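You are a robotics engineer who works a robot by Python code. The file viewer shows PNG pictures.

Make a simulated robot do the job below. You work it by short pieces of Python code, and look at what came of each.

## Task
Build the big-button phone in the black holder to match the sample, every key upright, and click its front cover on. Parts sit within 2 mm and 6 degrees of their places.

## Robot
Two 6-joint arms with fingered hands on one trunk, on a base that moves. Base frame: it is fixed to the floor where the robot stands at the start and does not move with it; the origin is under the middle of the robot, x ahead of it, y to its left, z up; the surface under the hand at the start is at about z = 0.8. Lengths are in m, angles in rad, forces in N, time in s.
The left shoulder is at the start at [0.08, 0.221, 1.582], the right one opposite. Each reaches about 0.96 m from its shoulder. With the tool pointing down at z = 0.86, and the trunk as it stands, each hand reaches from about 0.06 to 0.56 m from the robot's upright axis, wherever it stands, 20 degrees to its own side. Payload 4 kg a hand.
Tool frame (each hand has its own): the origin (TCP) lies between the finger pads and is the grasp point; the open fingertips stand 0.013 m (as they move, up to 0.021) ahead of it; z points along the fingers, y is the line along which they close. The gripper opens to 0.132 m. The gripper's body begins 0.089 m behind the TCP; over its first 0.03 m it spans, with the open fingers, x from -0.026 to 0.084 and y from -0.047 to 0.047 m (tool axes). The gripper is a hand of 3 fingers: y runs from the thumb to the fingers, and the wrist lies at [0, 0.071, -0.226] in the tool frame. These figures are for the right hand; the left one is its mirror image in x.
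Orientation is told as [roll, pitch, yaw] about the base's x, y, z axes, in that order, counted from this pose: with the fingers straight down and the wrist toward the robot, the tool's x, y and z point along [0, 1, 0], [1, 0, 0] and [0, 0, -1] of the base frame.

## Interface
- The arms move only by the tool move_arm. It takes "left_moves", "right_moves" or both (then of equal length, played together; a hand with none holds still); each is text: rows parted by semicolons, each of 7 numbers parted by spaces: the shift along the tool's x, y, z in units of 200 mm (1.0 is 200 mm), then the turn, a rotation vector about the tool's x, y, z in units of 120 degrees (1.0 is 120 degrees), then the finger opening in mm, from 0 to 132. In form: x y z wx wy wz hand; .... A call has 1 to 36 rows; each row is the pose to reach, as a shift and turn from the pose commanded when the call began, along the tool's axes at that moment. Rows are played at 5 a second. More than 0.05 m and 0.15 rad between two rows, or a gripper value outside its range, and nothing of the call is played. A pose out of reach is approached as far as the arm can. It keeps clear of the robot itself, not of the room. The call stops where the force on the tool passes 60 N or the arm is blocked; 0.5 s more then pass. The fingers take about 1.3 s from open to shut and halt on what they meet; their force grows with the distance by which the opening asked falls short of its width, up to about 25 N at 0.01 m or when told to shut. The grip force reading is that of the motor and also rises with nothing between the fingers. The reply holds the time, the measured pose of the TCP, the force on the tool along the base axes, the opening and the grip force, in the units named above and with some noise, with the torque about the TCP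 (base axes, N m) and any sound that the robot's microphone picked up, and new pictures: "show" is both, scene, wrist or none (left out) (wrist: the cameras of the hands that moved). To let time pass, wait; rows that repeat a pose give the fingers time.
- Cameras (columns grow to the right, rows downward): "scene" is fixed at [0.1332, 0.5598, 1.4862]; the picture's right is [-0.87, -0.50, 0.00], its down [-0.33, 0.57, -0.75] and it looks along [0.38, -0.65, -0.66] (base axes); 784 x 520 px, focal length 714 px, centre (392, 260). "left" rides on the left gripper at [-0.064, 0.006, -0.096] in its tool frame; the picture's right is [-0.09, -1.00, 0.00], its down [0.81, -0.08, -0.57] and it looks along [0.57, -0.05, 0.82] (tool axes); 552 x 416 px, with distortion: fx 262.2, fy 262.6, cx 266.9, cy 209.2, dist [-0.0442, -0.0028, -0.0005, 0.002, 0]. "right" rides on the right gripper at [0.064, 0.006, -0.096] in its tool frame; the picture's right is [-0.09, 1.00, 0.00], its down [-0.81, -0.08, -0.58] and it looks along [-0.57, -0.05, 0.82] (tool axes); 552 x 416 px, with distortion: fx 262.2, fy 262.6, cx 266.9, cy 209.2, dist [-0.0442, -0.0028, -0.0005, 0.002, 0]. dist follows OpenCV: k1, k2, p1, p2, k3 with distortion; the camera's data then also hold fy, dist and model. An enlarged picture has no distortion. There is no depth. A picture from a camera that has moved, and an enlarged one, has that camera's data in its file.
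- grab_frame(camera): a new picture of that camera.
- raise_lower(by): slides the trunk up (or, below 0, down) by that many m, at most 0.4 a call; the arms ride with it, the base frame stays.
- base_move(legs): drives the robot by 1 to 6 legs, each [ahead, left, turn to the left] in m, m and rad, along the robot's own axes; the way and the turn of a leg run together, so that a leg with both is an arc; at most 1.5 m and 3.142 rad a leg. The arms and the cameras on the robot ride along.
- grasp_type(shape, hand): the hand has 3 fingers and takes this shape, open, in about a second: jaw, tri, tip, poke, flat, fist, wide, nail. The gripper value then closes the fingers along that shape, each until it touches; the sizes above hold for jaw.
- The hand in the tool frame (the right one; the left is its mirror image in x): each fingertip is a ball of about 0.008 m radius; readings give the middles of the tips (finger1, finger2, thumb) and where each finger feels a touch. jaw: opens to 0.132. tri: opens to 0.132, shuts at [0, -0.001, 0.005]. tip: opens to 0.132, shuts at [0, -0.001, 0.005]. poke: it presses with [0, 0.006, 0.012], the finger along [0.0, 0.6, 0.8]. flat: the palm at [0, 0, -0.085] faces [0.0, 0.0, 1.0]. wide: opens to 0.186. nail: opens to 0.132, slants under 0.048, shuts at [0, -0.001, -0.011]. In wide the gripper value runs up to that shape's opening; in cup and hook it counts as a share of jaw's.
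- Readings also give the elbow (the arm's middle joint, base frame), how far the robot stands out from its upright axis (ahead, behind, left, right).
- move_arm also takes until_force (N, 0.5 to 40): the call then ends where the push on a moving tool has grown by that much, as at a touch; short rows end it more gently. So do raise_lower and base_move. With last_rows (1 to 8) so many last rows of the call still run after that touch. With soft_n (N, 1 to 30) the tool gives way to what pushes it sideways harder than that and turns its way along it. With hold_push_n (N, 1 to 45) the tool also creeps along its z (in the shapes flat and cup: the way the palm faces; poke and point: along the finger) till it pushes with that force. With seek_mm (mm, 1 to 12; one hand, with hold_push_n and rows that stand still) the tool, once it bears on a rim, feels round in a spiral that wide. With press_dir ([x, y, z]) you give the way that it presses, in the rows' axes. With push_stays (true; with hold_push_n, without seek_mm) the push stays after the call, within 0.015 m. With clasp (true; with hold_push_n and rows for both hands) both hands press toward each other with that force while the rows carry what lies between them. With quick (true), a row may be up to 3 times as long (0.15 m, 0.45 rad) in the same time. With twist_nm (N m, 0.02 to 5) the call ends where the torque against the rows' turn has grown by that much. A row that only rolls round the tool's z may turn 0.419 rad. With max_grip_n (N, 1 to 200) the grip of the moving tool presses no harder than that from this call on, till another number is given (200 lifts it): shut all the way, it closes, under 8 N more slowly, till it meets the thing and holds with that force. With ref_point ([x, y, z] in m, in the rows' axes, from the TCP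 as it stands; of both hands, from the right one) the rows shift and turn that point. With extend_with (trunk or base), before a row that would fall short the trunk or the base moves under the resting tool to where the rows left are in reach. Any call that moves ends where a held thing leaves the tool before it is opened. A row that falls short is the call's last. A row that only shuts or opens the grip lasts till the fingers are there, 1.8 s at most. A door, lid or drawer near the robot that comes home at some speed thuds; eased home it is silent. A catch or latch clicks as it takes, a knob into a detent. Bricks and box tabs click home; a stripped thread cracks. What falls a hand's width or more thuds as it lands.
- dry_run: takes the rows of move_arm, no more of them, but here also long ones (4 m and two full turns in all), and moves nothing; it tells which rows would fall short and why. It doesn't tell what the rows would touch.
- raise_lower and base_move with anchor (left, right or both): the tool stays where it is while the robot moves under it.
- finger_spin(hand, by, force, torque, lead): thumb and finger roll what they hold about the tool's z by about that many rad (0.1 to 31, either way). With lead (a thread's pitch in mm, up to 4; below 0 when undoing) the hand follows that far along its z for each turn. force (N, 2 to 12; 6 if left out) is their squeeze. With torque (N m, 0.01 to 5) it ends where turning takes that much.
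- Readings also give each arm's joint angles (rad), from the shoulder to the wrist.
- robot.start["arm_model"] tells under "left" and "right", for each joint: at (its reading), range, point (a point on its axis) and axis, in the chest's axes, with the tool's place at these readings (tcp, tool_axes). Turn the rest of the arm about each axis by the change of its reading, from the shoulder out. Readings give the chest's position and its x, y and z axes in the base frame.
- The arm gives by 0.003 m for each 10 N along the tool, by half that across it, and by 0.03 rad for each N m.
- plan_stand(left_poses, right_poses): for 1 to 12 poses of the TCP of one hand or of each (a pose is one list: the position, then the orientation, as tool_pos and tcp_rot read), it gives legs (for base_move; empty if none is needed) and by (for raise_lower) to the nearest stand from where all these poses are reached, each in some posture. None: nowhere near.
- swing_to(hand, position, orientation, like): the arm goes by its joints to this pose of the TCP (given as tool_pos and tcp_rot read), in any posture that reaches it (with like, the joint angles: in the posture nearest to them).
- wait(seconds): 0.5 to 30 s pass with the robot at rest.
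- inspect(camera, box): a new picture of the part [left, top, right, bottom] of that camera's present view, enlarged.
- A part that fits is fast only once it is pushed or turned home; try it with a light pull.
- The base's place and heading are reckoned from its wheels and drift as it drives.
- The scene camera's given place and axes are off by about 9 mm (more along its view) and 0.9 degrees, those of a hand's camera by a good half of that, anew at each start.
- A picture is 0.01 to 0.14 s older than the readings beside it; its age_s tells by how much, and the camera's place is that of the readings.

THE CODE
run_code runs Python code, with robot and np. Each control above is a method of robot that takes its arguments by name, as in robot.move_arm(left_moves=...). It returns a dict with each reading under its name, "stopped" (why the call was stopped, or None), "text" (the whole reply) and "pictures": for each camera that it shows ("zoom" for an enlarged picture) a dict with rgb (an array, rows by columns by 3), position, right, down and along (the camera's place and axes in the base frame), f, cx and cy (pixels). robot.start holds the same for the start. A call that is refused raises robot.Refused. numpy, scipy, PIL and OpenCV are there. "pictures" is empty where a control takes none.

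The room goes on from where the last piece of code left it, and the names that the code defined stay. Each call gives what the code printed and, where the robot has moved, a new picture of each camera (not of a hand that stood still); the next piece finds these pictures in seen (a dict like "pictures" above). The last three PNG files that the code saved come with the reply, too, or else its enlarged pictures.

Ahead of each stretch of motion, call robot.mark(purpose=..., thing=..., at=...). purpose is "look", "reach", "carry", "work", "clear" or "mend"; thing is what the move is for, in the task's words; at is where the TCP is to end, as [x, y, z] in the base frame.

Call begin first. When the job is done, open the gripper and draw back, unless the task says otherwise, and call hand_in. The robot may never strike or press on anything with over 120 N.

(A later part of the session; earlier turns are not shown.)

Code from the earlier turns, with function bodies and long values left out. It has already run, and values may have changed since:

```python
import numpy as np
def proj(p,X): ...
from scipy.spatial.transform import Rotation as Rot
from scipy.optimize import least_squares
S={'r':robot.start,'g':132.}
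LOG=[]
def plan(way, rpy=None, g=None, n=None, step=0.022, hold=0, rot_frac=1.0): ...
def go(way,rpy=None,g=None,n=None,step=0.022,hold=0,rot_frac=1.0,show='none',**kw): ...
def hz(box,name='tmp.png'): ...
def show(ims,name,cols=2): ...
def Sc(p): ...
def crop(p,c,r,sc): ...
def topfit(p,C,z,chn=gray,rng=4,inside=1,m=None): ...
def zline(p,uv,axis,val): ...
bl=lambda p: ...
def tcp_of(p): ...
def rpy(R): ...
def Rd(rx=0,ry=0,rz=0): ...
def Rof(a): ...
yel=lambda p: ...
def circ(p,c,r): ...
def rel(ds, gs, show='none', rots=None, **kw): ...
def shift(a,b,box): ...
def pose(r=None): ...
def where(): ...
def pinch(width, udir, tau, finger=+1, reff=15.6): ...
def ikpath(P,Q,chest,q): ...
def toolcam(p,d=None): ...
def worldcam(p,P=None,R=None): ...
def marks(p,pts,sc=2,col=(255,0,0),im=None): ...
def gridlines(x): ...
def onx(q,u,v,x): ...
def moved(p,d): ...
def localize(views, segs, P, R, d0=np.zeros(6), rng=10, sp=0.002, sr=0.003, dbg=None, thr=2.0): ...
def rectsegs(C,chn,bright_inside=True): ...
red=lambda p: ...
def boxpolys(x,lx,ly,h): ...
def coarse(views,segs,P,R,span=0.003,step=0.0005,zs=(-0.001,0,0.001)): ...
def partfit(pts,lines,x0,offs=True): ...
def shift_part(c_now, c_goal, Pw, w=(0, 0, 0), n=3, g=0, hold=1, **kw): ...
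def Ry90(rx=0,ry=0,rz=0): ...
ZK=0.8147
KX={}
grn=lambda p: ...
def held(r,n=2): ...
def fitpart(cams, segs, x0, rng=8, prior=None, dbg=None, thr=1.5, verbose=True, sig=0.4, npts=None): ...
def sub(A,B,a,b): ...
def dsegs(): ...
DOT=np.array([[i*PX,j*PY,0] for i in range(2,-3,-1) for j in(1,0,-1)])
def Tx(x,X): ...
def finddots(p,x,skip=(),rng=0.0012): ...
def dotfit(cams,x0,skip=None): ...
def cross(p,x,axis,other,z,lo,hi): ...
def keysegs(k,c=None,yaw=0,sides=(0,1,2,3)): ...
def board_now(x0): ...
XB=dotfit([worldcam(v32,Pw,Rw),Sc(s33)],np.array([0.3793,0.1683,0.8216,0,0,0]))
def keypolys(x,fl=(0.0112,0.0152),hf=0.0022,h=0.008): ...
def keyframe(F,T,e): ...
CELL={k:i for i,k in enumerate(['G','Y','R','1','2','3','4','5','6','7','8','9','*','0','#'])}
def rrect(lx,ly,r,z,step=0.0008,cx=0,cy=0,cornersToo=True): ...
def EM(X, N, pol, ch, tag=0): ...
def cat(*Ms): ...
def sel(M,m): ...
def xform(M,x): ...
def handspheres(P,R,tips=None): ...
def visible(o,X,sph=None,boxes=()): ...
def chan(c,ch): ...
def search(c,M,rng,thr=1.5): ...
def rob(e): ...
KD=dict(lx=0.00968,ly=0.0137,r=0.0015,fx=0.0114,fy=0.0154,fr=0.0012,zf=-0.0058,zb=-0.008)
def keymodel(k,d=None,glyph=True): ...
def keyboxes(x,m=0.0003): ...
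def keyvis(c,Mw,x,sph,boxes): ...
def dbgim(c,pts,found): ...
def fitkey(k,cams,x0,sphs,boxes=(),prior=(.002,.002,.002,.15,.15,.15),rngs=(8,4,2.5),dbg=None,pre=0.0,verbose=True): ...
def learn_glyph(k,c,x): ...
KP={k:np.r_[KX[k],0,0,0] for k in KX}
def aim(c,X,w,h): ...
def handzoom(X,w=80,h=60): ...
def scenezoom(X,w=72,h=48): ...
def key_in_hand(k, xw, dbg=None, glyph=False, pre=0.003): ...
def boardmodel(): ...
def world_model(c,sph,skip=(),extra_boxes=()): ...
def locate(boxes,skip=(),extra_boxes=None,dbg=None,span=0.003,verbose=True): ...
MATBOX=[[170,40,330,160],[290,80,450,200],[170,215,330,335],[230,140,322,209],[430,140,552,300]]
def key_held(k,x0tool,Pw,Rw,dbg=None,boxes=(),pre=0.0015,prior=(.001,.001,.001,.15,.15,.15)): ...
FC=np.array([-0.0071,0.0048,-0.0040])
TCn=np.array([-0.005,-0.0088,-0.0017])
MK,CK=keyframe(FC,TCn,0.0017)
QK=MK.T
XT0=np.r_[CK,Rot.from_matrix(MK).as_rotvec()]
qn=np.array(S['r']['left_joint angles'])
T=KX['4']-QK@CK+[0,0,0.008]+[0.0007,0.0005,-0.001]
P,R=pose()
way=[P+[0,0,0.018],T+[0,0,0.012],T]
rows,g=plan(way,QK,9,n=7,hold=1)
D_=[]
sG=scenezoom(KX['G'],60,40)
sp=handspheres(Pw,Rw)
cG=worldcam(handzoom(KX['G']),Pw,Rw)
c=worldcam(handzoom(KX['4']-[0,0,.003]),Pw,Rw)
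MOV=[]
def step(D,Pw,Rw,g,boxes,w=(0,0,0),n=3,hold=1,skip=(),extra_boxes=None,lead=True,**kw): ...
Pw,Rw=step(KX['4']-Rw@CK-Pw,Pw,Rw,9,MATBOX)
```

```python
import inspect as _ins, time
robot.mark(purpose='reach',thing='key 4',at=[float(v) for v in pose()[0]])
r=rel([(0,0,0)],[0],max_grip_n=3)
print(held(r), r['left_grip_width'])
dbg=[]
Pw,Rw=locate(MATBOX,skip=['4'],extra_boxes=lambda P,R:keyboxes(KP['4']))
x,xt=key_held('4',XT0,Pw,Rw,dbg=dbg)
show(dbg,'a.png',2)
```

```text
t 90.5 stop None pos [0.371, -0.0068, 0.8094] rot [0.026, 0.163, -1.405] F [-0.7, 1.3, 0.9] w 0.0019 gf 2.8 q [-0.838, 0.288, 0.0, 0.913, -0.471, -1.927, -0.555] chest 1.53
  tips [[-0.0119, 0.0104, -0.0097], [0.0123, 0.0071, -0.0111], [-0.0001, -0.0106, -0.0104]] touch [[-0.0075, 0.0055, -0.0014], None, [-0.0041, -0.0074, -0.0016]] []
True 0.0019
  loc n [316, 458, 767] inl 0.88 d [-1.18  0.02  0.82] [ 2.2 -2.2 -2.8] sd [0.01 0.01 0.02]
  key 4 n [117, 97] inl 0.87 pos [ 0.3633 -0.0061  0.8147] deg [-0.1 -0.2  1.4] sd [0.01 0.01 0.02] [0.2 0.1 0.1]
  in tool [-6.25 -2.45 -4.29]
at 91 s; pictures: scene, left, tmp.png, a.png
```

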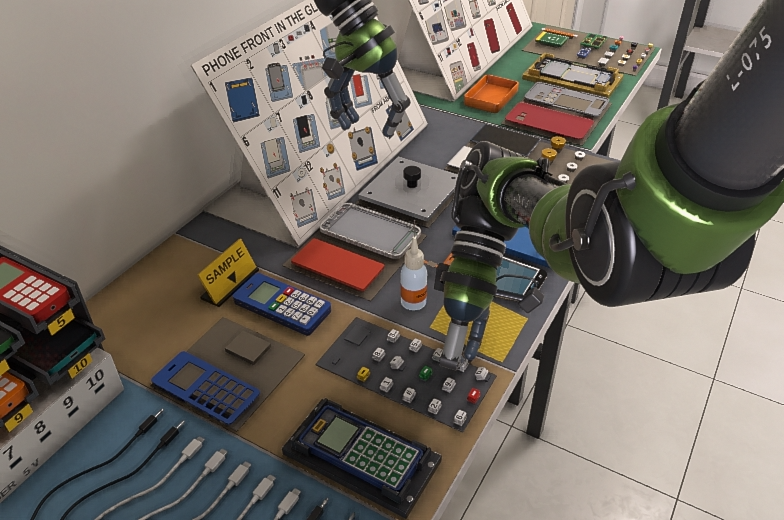

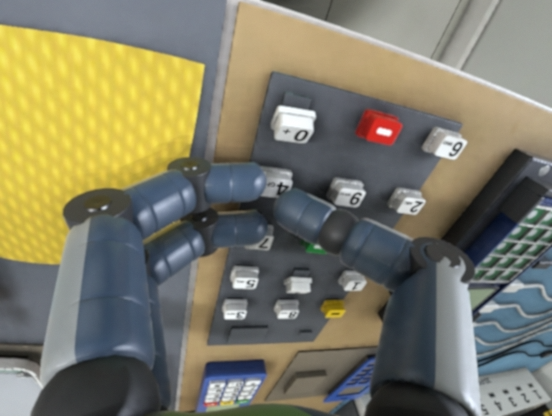

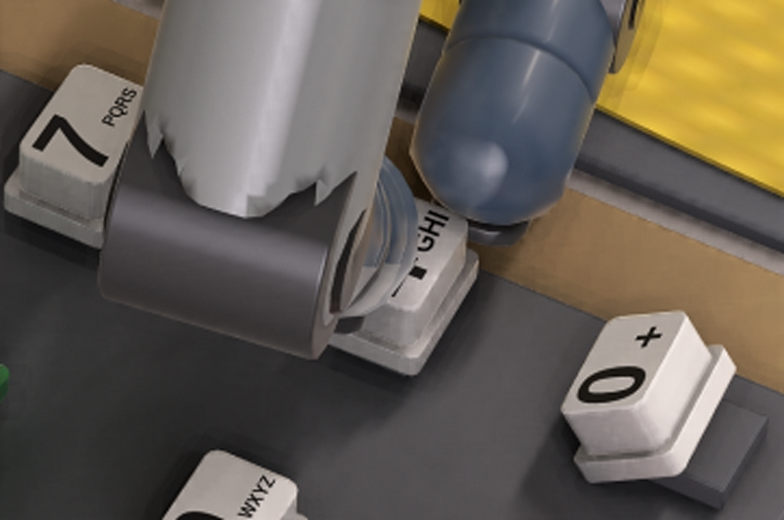

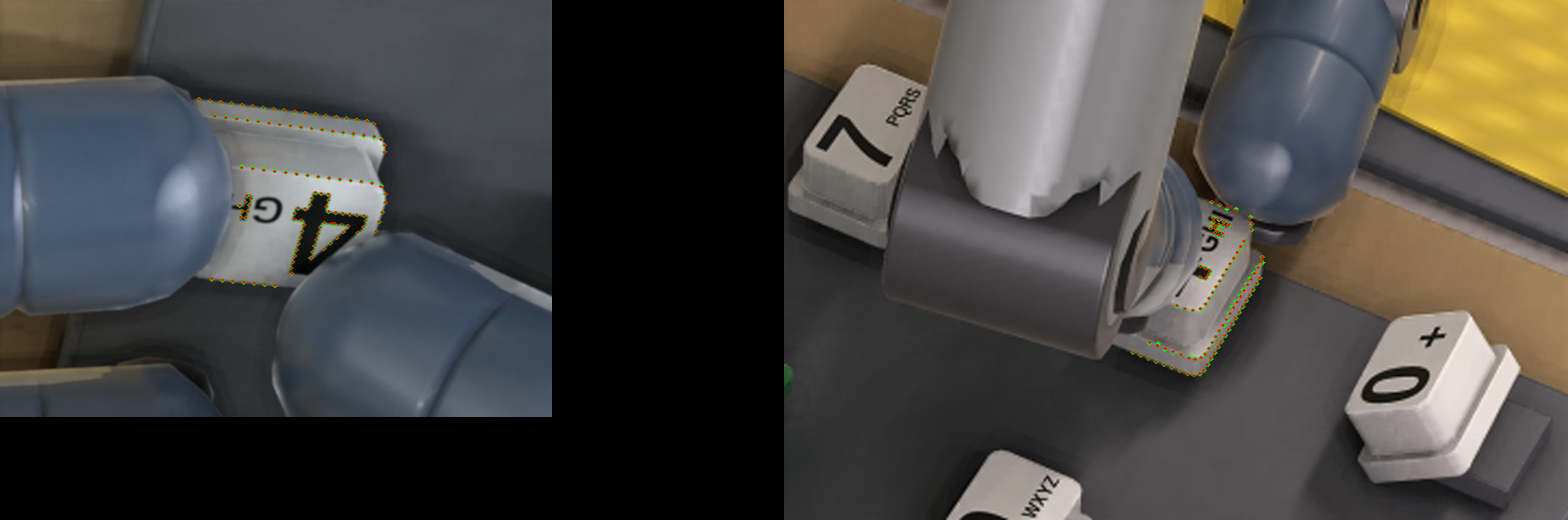

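```python
KP4=KP.pop('4')
cellc=lambda k:Tx(XB,DOT[CELL[k]]+[0,0,0.0079])
tg=cellc('4')-Rw@xt[:3]
robot.mark(purpose='carry',thing='key 4',at=[float(v) for v in tg])
r=rel([(0,0,0.002),(0,0,0.007),(0,0.001,0.014),(0,0.003,0.020)],[0]*4)
print(held(r))
dbg=[]
def heldboxes(xt):
    return lambda P,R:keyboxes(np.r_[P+R@xt[:3],Rot.from_matrix(R@Rot.from_rotvec(xt[3:]).as_matrix()).as_rotvec()])
Pw,Rw=locate(MATBOX,extra_boxes=heldboxes(xt))
x,xt=key_held('4',xt,Pw,Rw,dbg=dbg)
show(dbg,'a.png',2)
```

```text
t 91.8 stop None pos [0.3697, -0.0035, 0.8282] rot [0.026, 0.161, -1.407] F [0.1, -0.2, 0.5] w 0.001 gf 3.7 q [-0.833, 0.244, 0.0, 1.035, -0.49, -1.995, -0.6] chest 1.53
  tips [[-0.0119, 0.0104, -0.0097], [0.0123, 0.0071, -0.0111], [-0.0001, -0.0106, -0.0104]] touch [[-0.0073, 0.0044, -0.0025], None, [-0.0051, -0.0097, -0.0019]] []
True
  loc n [429, 387, 72, 739] inl 0.89 d [-0.18  0.15  1.35] [ 3.4 -2.  -1.5] sd [0.01 0.01 0.02]
  key 4 n [117, 98] inl 0.73 pos [ 0.3631 -0.0027  0.8339] deg [0.3 2.1 1.8] sd [0.01 0.01 0.02] [0.2 0.1 0.1]
  in tool [-6.12 -2.36 -4.19]
at 92 s; pictures: scene, left, tmp.png, a.png
```

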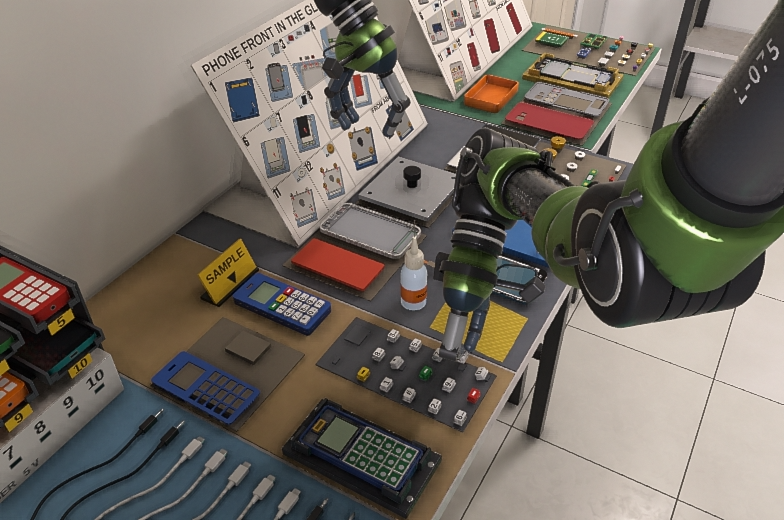

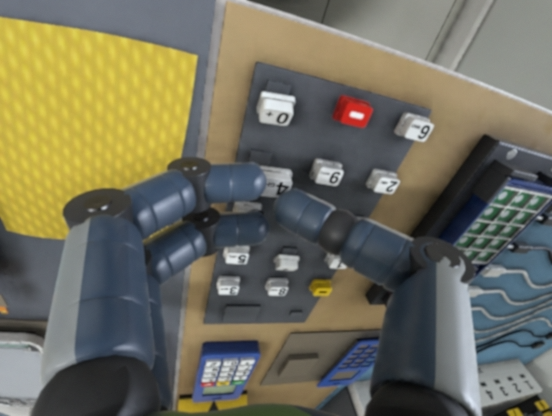

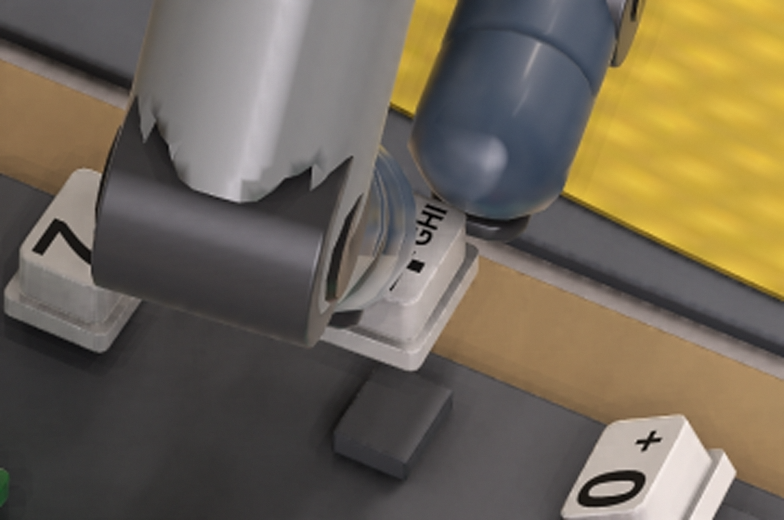

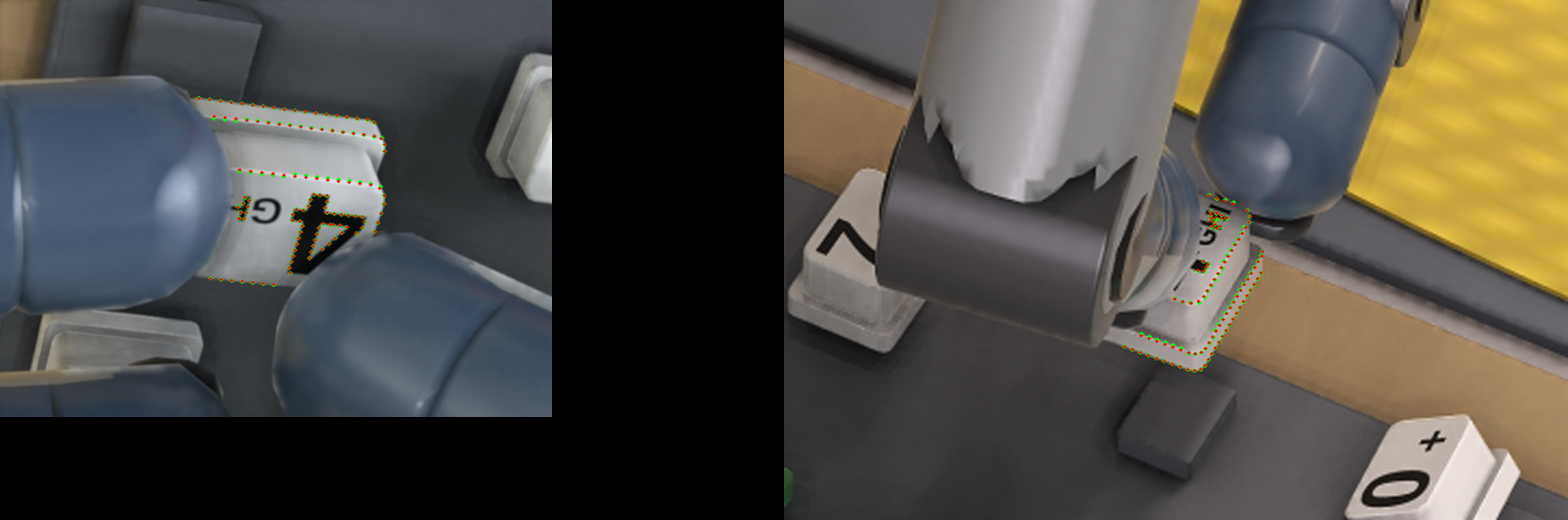

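```python
print(robot.start['arm_model']['left'])
def hover_for(k,xt,h,Q):
    return cellc(k)+[0,0,h]-Q@xt[:3]
def levelQ(xt,yaw=None):
    # hand orientation that makes the held key level and square to the board
    return Rot.from_rotvec(XB[3:]).as_matrix()@Rot.from_rotvec(xt[3:]).as_matrix().T
Q=levelQ(xt);print(Rot.from_matrix(Q@Rw.T).as_rotvec(),XB)
Ph=hover_for('4',xt,0.008,Q)+[0.001,0,-0.001];P,R=pose()
way=[P+[0,0.03,0.018],Ph+[0,-0.06,0.014],Ph]
rows,g=plan(way,Q,0,step=0.03)
d=robot.dry_run(left_moves=rows);print(d['text'])
```

```text
{'at': [0.11729, 0.74787, 0.0, 0.58119, -0.08343, -2.01987, -0.12654], 'range': [[-1.8675, 1.8675], [-1.15192, 2.16421], [0.0, 0.0], [0.03491, 2.56563], [-2.86234, 2.86234], [-2.00713, 2.00713], [-3.00197, 3.00197]], 'point': [[0.0736, 0.2205, 0.1041], [0.074, 0.2206, 0.0005], [0.1503, 0.2295, -0.0817], [0.3558, 0.2537, -0.2476], [0.4525, 0.2651, -0.3103], [0.677, 0.2916, -0.3651], [0.6323, 0.2916, -0.419]], 'axis': [[-0.0038, -0.0002, 1.0], [0.1171, -0.9931, 0.0003], [0.0, 0.0, 0.0], [0.1171, -0.9931, 0.0003], [-0.9651, -0.1137, 0.2357], [0.0972, -0.992, -0.0807], [0.638, -0.0001, 0.7701]], 'slides': [False, False, False, False, False, False, False], 'tcp': [0.6077, 0.2916, -0.5911], 'tool_axes': [[0.0, 1.0, 0.0002], [1.0, 0.0, 0.0063], [0.0063, 0.0002, -1.0]]}
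[-0.0061 -0.0353 -0.029 ] [ 0.3794  0.1686  0.8216 -0.0016  0.0015  0.003 ]
every row is in reach
left fingertips at the last pose, as now bent (base frame): [[0.378, 0.172, 0.842], [0.401, 0.178, 0.845], [0.387, 0.194, 0.847]]
at 92 s; pictures: scene
```

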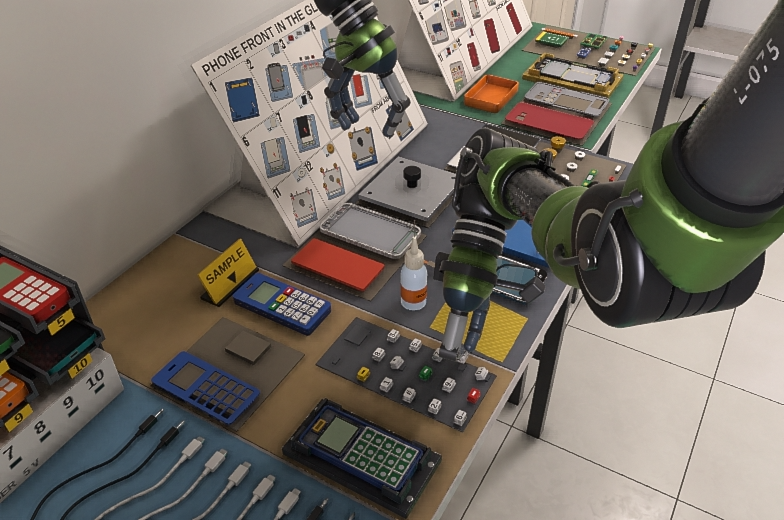

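```python
r=go(way,Q,0,step=0.024,hold=1);print(held(r),r['left_touch'])
HOLDBOX=[[170,40,330,160],[290,80,450,200],[170,215,330,335],[200,120,320,210],[100,120,260,240]]
dbg=[]
Pw,Rw=locate(HOLDBOX,extra_boxes=heldboxes(xt),dbg=dbg)
x,xt=key_held('4',xt,Pw,Rw,dbg=dbg)
print('key - cell',((x[:3]-cellc('4'))*1e3).round(2))
show([d[:416,:552] for d in dbg],'a.png',3)
```

```text
t 93.9 stop None pos [0.3879, 0.1855, 0.836] rot [0.065, 0.155, -1.431] F [0.1, 0.3, 1.2] w 0.001 gf 2.8 q [-0.433, -0.077, 0.0, 1.445, -0.745, -1.798, -0.988] chest 1.5303
True [[-0.0071, 0.0058, -0.0021], None, [-0.0051, -0.0083, -0.0005]]
  loc n [356, 13, 27, 218, 167] inl 0.98 d [-0.83  0.58 -0.35] [-0.4  4.5 -5.1] sd [0.01 0.01 0.03]
  key 4 n [112, 105] inl 0.73 pos [0.3805 0.1868 0.8401] deg [-0.5  1.7 -0.2] sd [0.01 0.01 0.02] [0.2 0.1 0.1]
  in tool [-6.15 -2.25 -4.53]
key - cell [ 1.18  1.13 10.67]
at 94 s; pictures: scene, left, tmp.png, a.png
```

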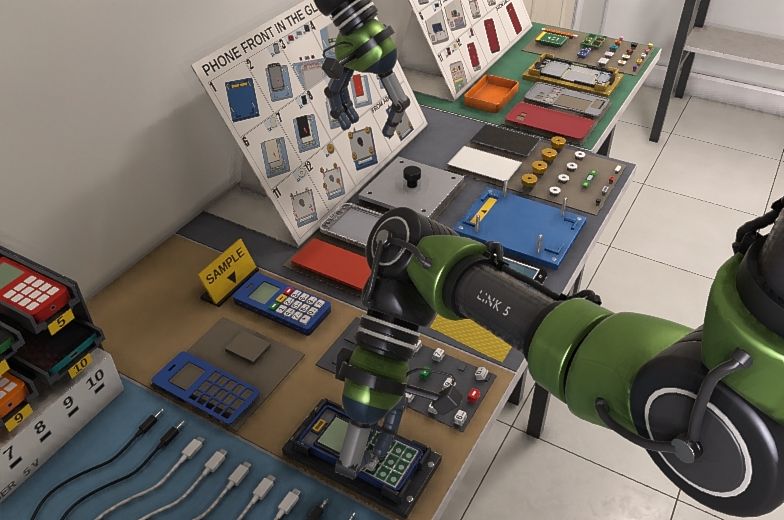

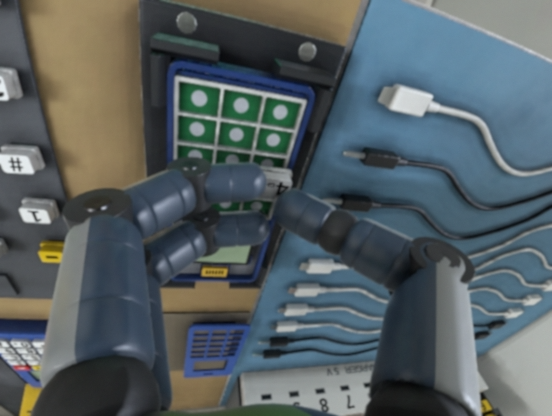

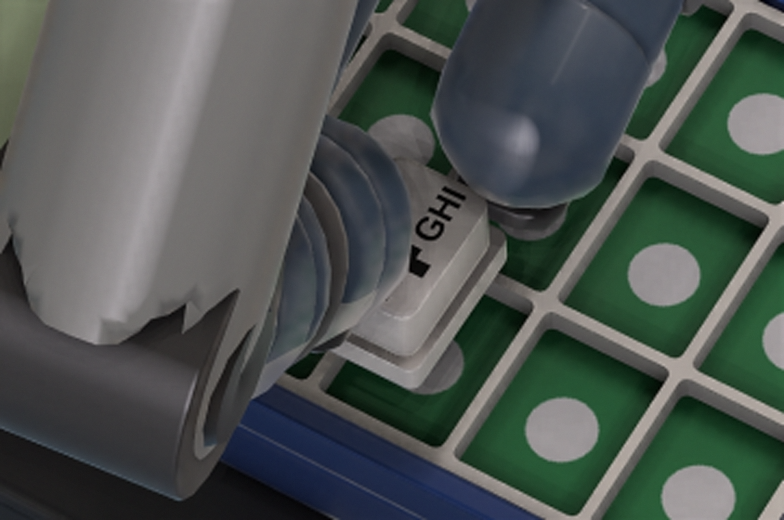

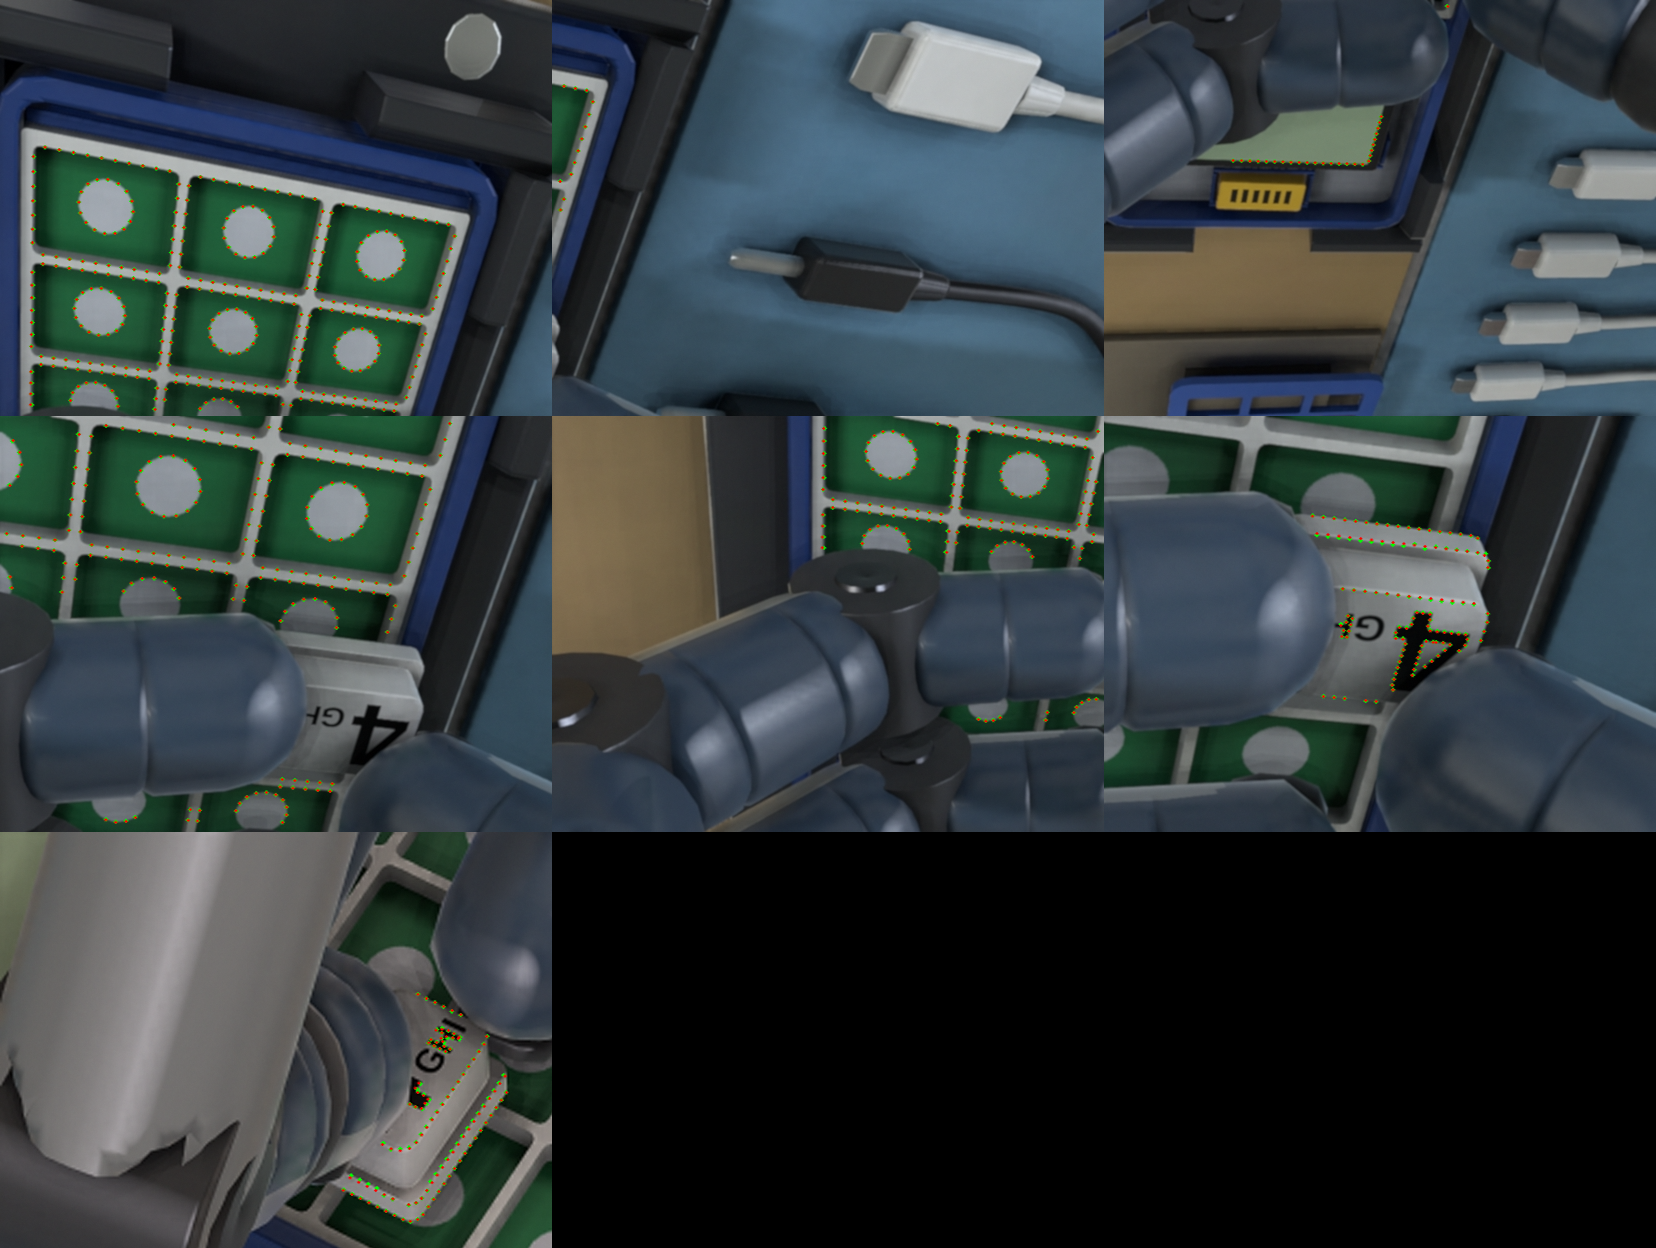

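```python
def scene_align(s,sph,extra=(),skip=(),dbg=None,verbose=True):
    M=world_model(s,sph,skip,extra);d=np.zeros(2)
    if M is None or len(M['X'])<30:return s
    for ch in np.unique(M['ch']):chan(s,ch)
    def sh(d):
        q=dict(s);q['cx']=s['cx']+d[0];q['cy']=s['cy']+d[1];return q
    for rg in(6,3,2.5):
        U,n,ok,g=search(sh(d),M,rg);X=M['X'][ok];U=U[ok];n=n[ok];uv=proj(s,X)
        o=least_squares(lambda y:np.r_[rob(((uv+y-U)*n).sum(1)/0.8),y/5],d);d=o.x
    if verbose:print('  scene shift px',d.round(2),'n',len(X),'inl %.2f'%(np.abs(o.fun[:-2])<1.1).mean())
    if dbg is not None:dbg.append(dbgim(s,proj(sh(d),X),U))
    return sh(d)
def toworld(xt,P,R):return np.r_[P+R@xt[:3],Rot.from_matrix(R@Rot.from_rotvec(xt[3:]).as_matrix()).as_rotvec()]
def key_held(k,x0tool,Pw,Rw,dbg=None,boxes=None,pre=0.0015,prior=(.001,.001,.001,.15,.15,.15)):
    x0=toworld(x0tool,Pw,Rw)
    if boxes is None:boxes=[b for kk,v in KP.items() if kk!=k and np.linalg.norm(v[:3]-x0[:3])<0.03 for b in keyboxes(v)]
    c=worldcam(hz([228,150,320,219]),Pw,Rw);sp=handspheres(Pw,Rw)
    s=scenezoom(x0[:3]-[0,0,.004],120,80)
    s=scene_align(s,sp[1],keyboxes(x0,0.0015),skip=[k],dbg=dbg)
    x=fitkey(k,[c,s],x0,sp,boxes,prior=prior,pre=pre,dbg=dbg)
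    xt=np.r_[Rw.T@(x[:3]-Pw),Rot.from_matrix(Rw.T@Rot.from_rotvec(x[3:]).as_matrix()).as_rotvec()];print('  in tool',(xt[:3]*1e3).round(2))
    return x,xt
dbg=[]
x,xt=key_held('4',xt,Pw,Rw,dbg=dbg)
def report(k,x):
    b=Tx(x,[0,0,KD['zb']]);e=b-Tx(XB,DOT[CELL[k]]);print('  foot - cell',(e*1e3).round(2),'deg',np.degrees(x[3:]-XB[3:]).round(1));return e
report('4',x)
c=worldcam(hz([228,150,320,219]),Pw,Rw);x1=fitkey('4',[c],x,handspheres(Pw,Rw),prior=(.001,.001,.001,.15,.15,.15));report('4',x1)
show(dbg,'a.png',2)
```

```text
scene shift px [0.56 0.6 ] n 407 inl 0.98
  key 4 n [111, 106] inl 0.66 pos [0.3805 0.1868 0.8401] deg [-0.8  0.8  0.5] sd [0.02 0.01 0.03] [0.3 0.2 0.2]
  in tool [-6.16 -2.27 -4.57]
  foot - cell [ 1.07  1.04 10.71] deg [-0.7  0.8  0.3]
  key 4 n [114] inl 0.81 pos [0.3806 0.1868 0.8399] deg [-0.3  1.8  0. ] sd [0.1  0.06 0.17] [0.3 0.2 0.2]
  foot - cell [ 1.02  1.16 10.53] deg [-0.2  1.7 -0.2]
at 94 s; pictures: tmp.png, a.png
```

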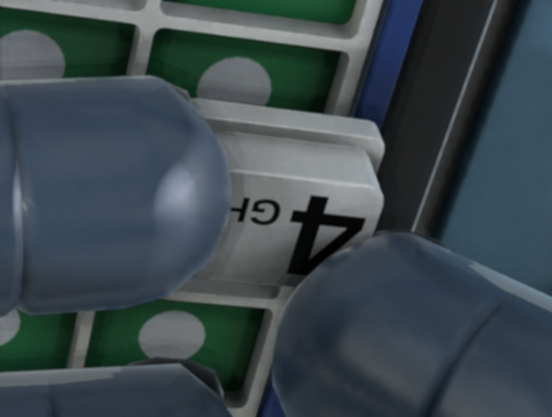

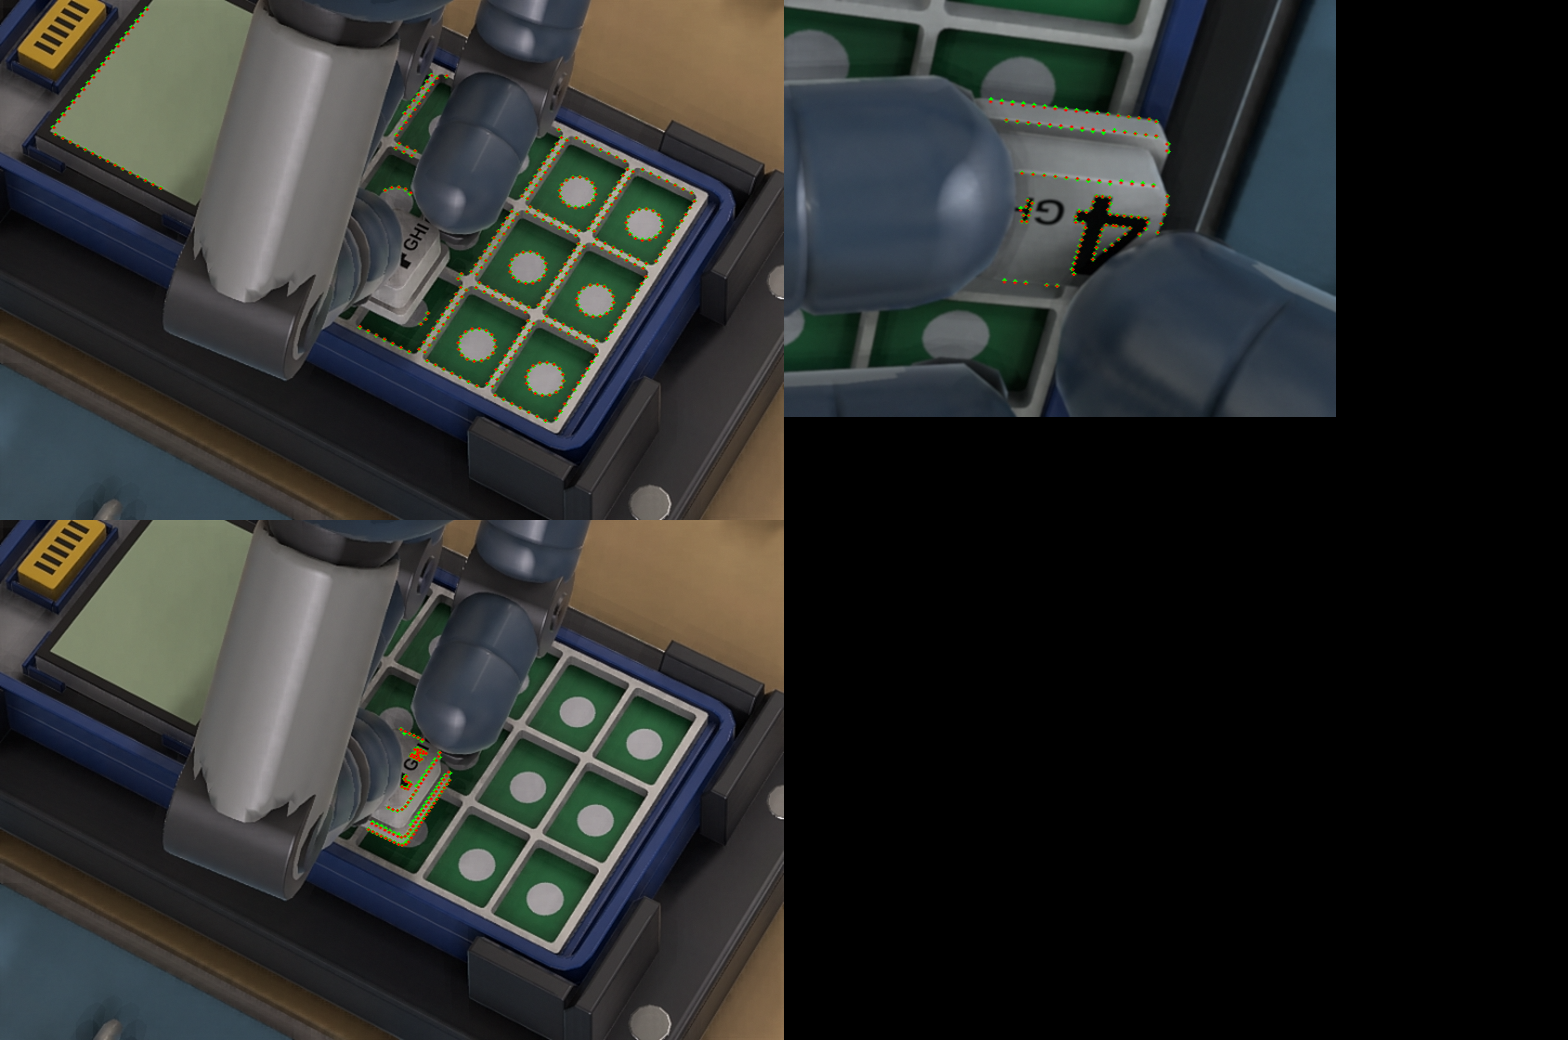

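```python
def key_held(k,x0tool,Pw,Rw,dbg=None,boxes=None,pre=0.0015,prior=(.001,.001,.001,.15,.15,.15)):
    x0=toworld(x0tool,Pw,Rw)
    if boxes is None:boxes=[b for kk,v in KP.items() if kk!=k and np.linalg.norm(v[:3]-x0[:3])<0.03 for b in keyboxes(v)]
    c=worldcam(hz([228,150,320,219]),Pw,Rw);sp=handspheres(Pw,Rw);s=scenezoom(x0[:3]-[0,0,.004],60,40)
    x=fitkey(k,[c,s],x0,sp,boxes,prior=prior,pre=pre,dbg=dbg)
    xt=np.r_[Rw.T@(x[:3]-Pw),Rot.from_matrix(Rw.T@Rot.from_rotvec(x[3:]).as_matrix()).as_rotvec()];print('  in tool',(xt[:3]*1e3).round(2))
    return x,xt
HOLDBOX=[[170,40,330,160],[170,215,330,335],[200,120,320,210],[100,120,260,240],[290,80,450,200]]
def kstep(k,D,w=(0,0,0),n=3,dbg=None,**kw):
    # D = shift of the key's foot, w = turn about it
    global Pw,Rw,x,xt
    foot=Tx(x,[0,0,KD['zb']]);M=Rot.from_rotvec(w).as_matrix();DD=np.array(D)+(M-np.eye(3))@(Pw-foot)
    Pw,Rw=step(DD,Pw,Rw,0,HOLDBOX,w=w,n=n,extra_boxes=heldboxes(xt),**kw)
    x,xt=key_held(k,xt,Pw,Rw,dbg=dbg);return report(k,x)
dbg=[]
e=kstep('4',[-0.0008,-0.0006,-0.0070],w=[0.005,-0.025,0],dbg=dbg)
show(dbg,'a.png',2)
```

```text
t 94.9 stop None pos [0.3878, 0.1849, 0.8268] rot [0.091, 0.158, -1.428] F [-0.5, 0.2, 0.1] w 0.001 gf 3.0 q [-0.445, -0.08, 0.0, 1.422, -0.75, -1.775, -0.946] chest 1.5303
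  tips [[-0.0119, 0.0104, -0.0097], [0.0123, 0.0071, -0.0111], [-0.0001, -0.0106, -0.0104]] touch [[-0.0063, 0.005, -0.002], None, [-0.0051, -0.0093, -0.0008]] []
  loc n [280, 36, 190, 134, 26] inl 0.95 d [-1.02  0.59  1.06] [-0.2  4.7 -4.9] sd [0.01 0.01 0.03]
  asked [-0.89 -0.62 -6.84] [  5. -25.   0.] got [-0.29 -0.59 -7.78] [  6.7 -24.9  -0.8]
  key 4 n [116, 103] inl 0.67 pos [0.3801 0.1863 0.8319] deg [ 0.3 -0.9 -0.9] sd [0.01 0.01 0.02] [0.2 0.1 0.1]
  in tool [-6.15 -2.31 -4.25]
  foot - cell [0.94 0.68 2.46] deg [ 0.4 -1.  -1.1]
at 95 s; pictures: scene, left, tmp.png, a.png
```

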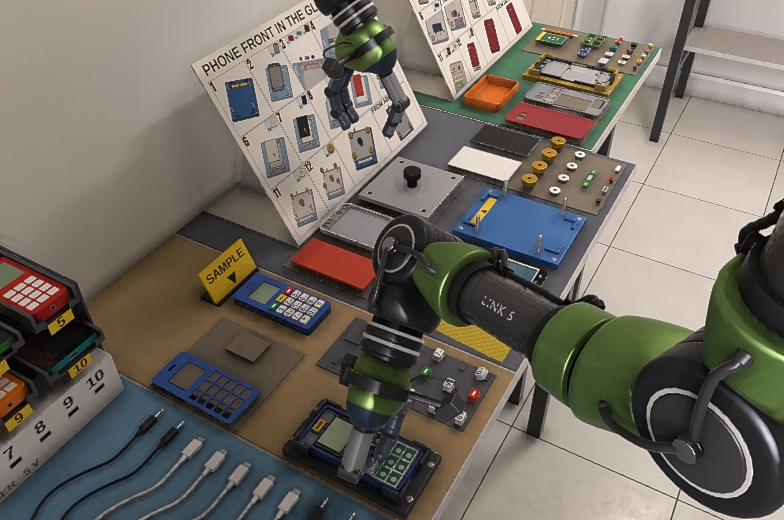

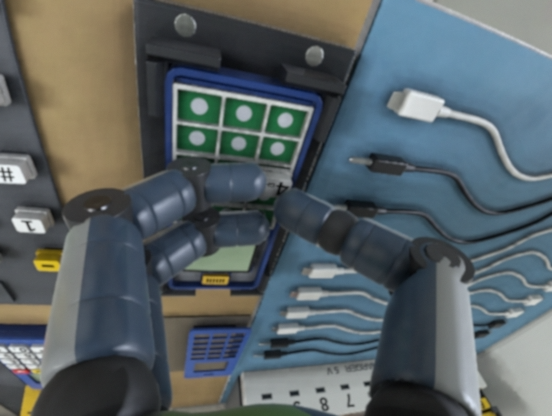

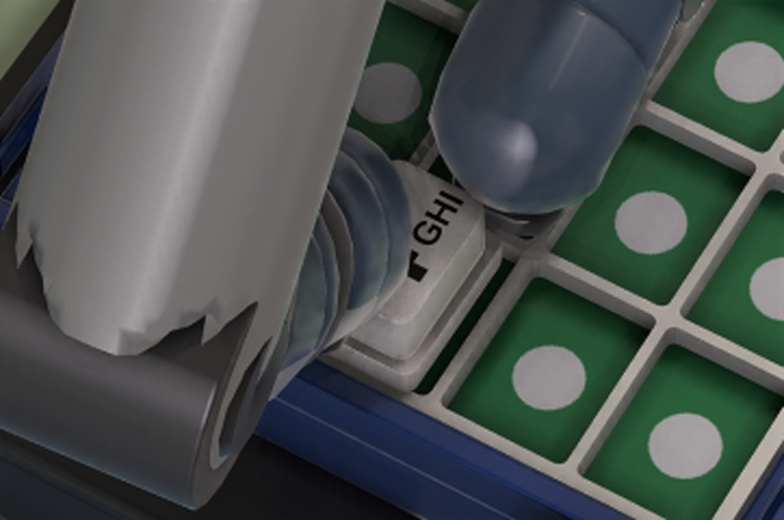

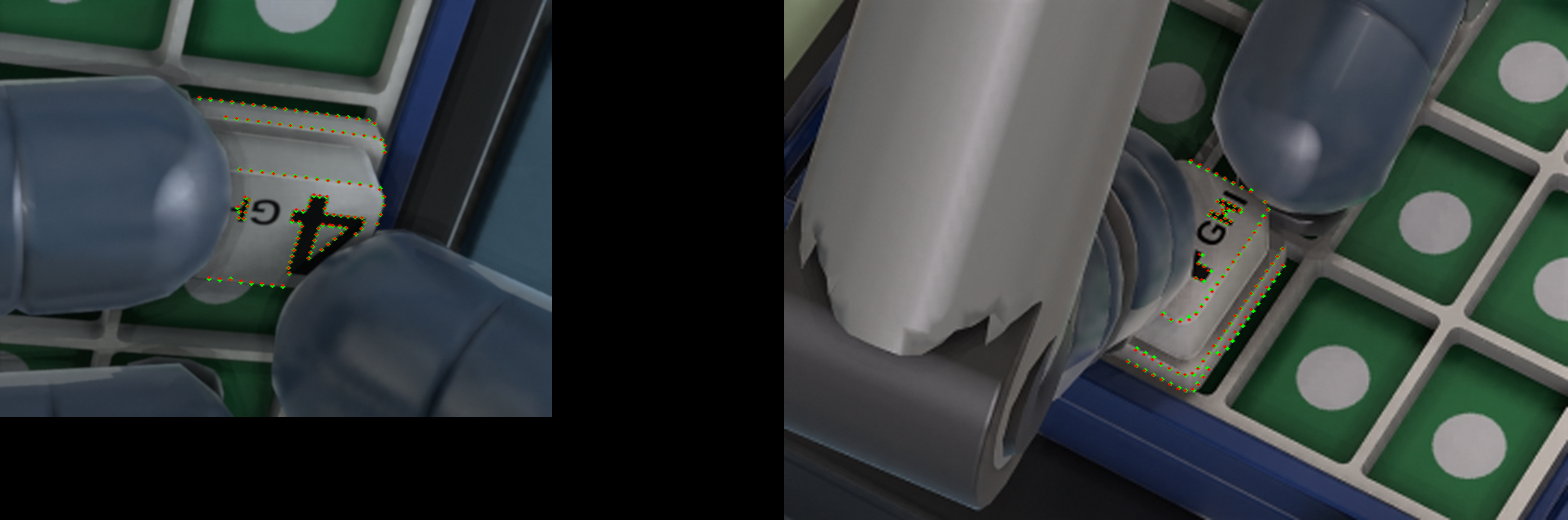

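```python
dbg=[]
e=kstep('4',[-0.0009,-0.00065,0.0001],w=[0,0,0.012],n=1,dbg=dbg)
show(dbg,'a.png',2)
```

```text
t 95.4 stop None pos [0.3868, 0.1846, 0.8271] rot [0.089, 0.159, -1.419] F [0.4, -0.8, 0.4] w 0.001 gf 3.0 q [-0.447, -0.08, 0.0, 1.424, -0.747, -1.784, -0.939] chest 1.5303
  tips [[-0.0119, 0.0104, -0.0097], [0.0123, 0.0071, -0.0111], [-0.0001, -0.0106, -0.0104]] touch [[-0.0074, 0.0047, -0.0023], None, [-0.0052, -0.0091, -0.0016]] []
  loc n [274, 38, 183, 131, 26] inl 0.96 d [-1.24  0.57  1.24] [-1.2  2.9 -5.6] sd [0.01 0.01 0.03]
  asked [-0.89 -0.57  0.1 ] [ 0.  0. 12.] got [-1.22 -0.32  0.48] [-0.3  0.3  8.5]
  key 4 n [116, 102] inl 0.71 pos [0.379  0.1859 0.8324] deg [ 0.6 -0.7  0.3] sd [0.01 0.01 0.02] [0.2 0.1 0.1]
  in tool [-6.08 -2.3  -4.23]
  foot - cell [-0.24  0.35  2.93] deg [ 0.7 -0.8  0.1]
at 95 s; pictures: scene, tmp.png, a.png
```

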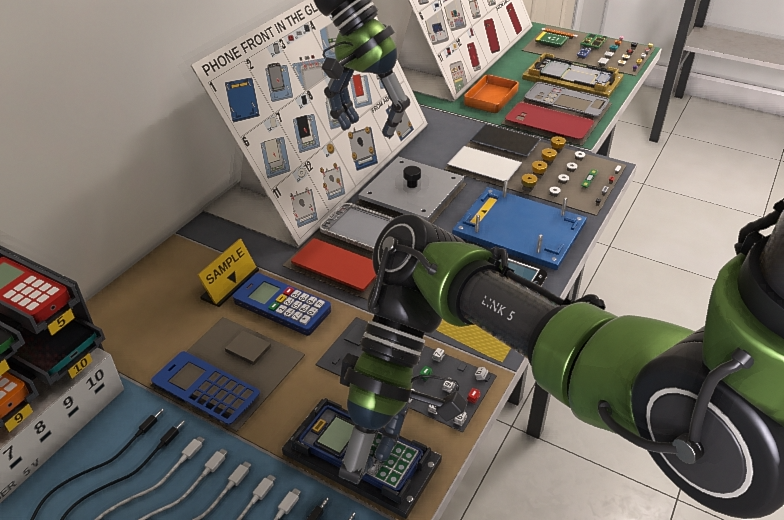

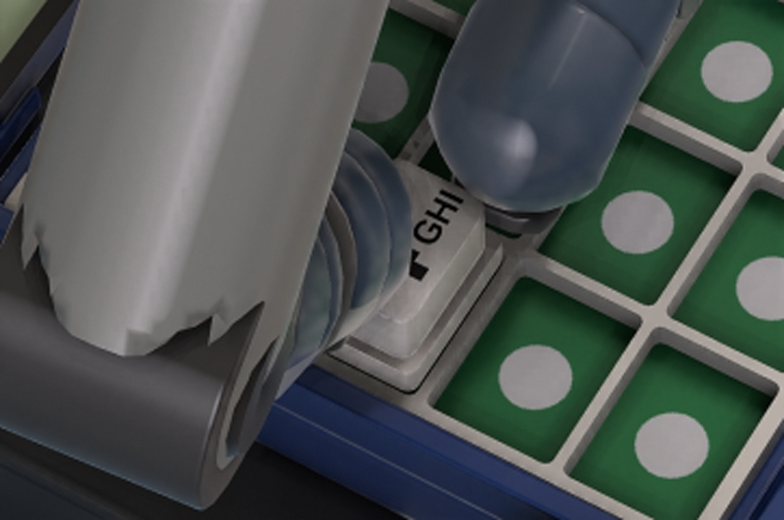

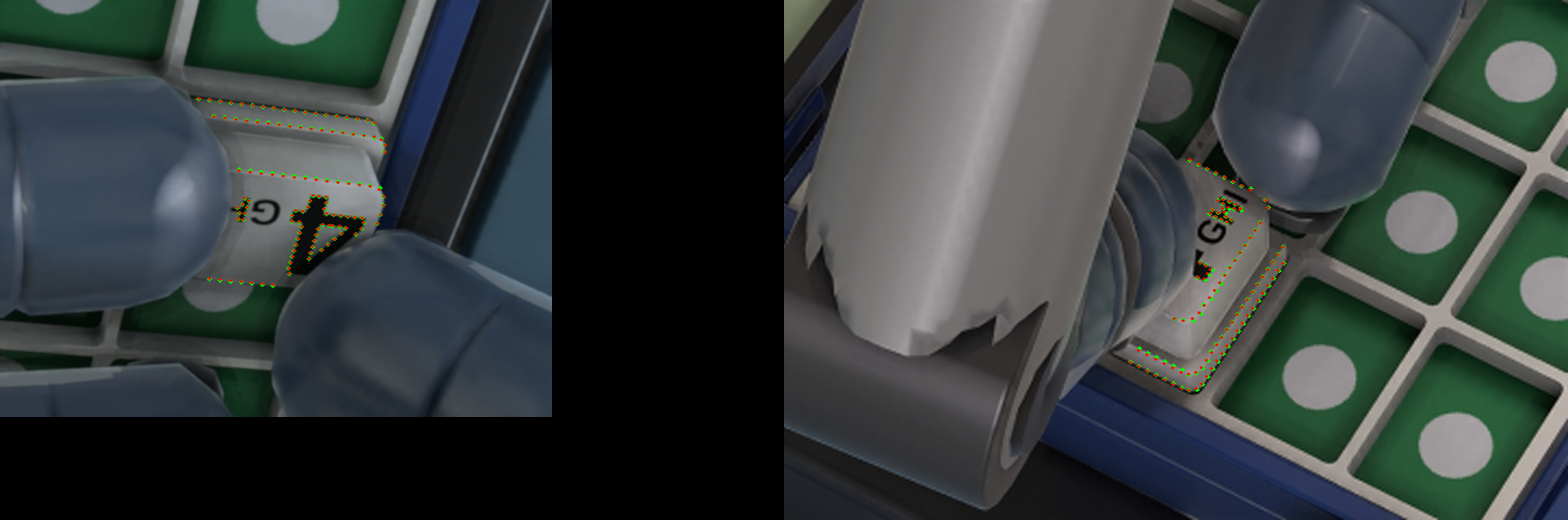

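```python
dbg=[]
e=kstep('4',[0.00005,-0.00035,-0.0018],n=3,dbg=dbg)
show(dbg,'a.png',2)
```

```text
t 96.2 stop None pos [0.386, 0.1826, 0.8261] rot [0.089, 0.159, -1.419] F [-0.2, 0.0, 0.9] w 0.001 gf 2.6 q [-0.45, -0.079, 0.0, 1.419, -0.745, -1.784, -0.935] chest 1.5303
  tips [[-0.0119, 0.0104, -0.0097], [0.0123, 0.0071, -0.0111], [-0.0001, -0.0106, -0.0104]] touch [[-0.0072, 0.0054, -0.0017], None, [-0.0047, -0.0089, -0.001]] []
  loc n [264, 26, 179, 114, 31] inl 0.93 d [-0.56  1.75  1.27] [-0.2  3.6 -2.3] sd [0.01 0.01 0.03]
  asked [ 0.05 -0.35 -1.8 ] [0. 0. 0.] got [-0.12 -0.82 -0.97] [1.  0.8 3.4]
  key 4 n [109, 104] inl 0.77 pos [0.3786 0.1849 0.8319] deg [ 0.3 -1.3  0.3] sd [0.01 0.01 0.02] [0.2 0.1 0.1]
  in tool [-6.34 -2.29 -4.74]
  foot - cell [-0.56 -0.67  2.44] deg [ 0.4 -1.4  0.1]
at 96 s; pictures: scene, tmp.png, a.png
```

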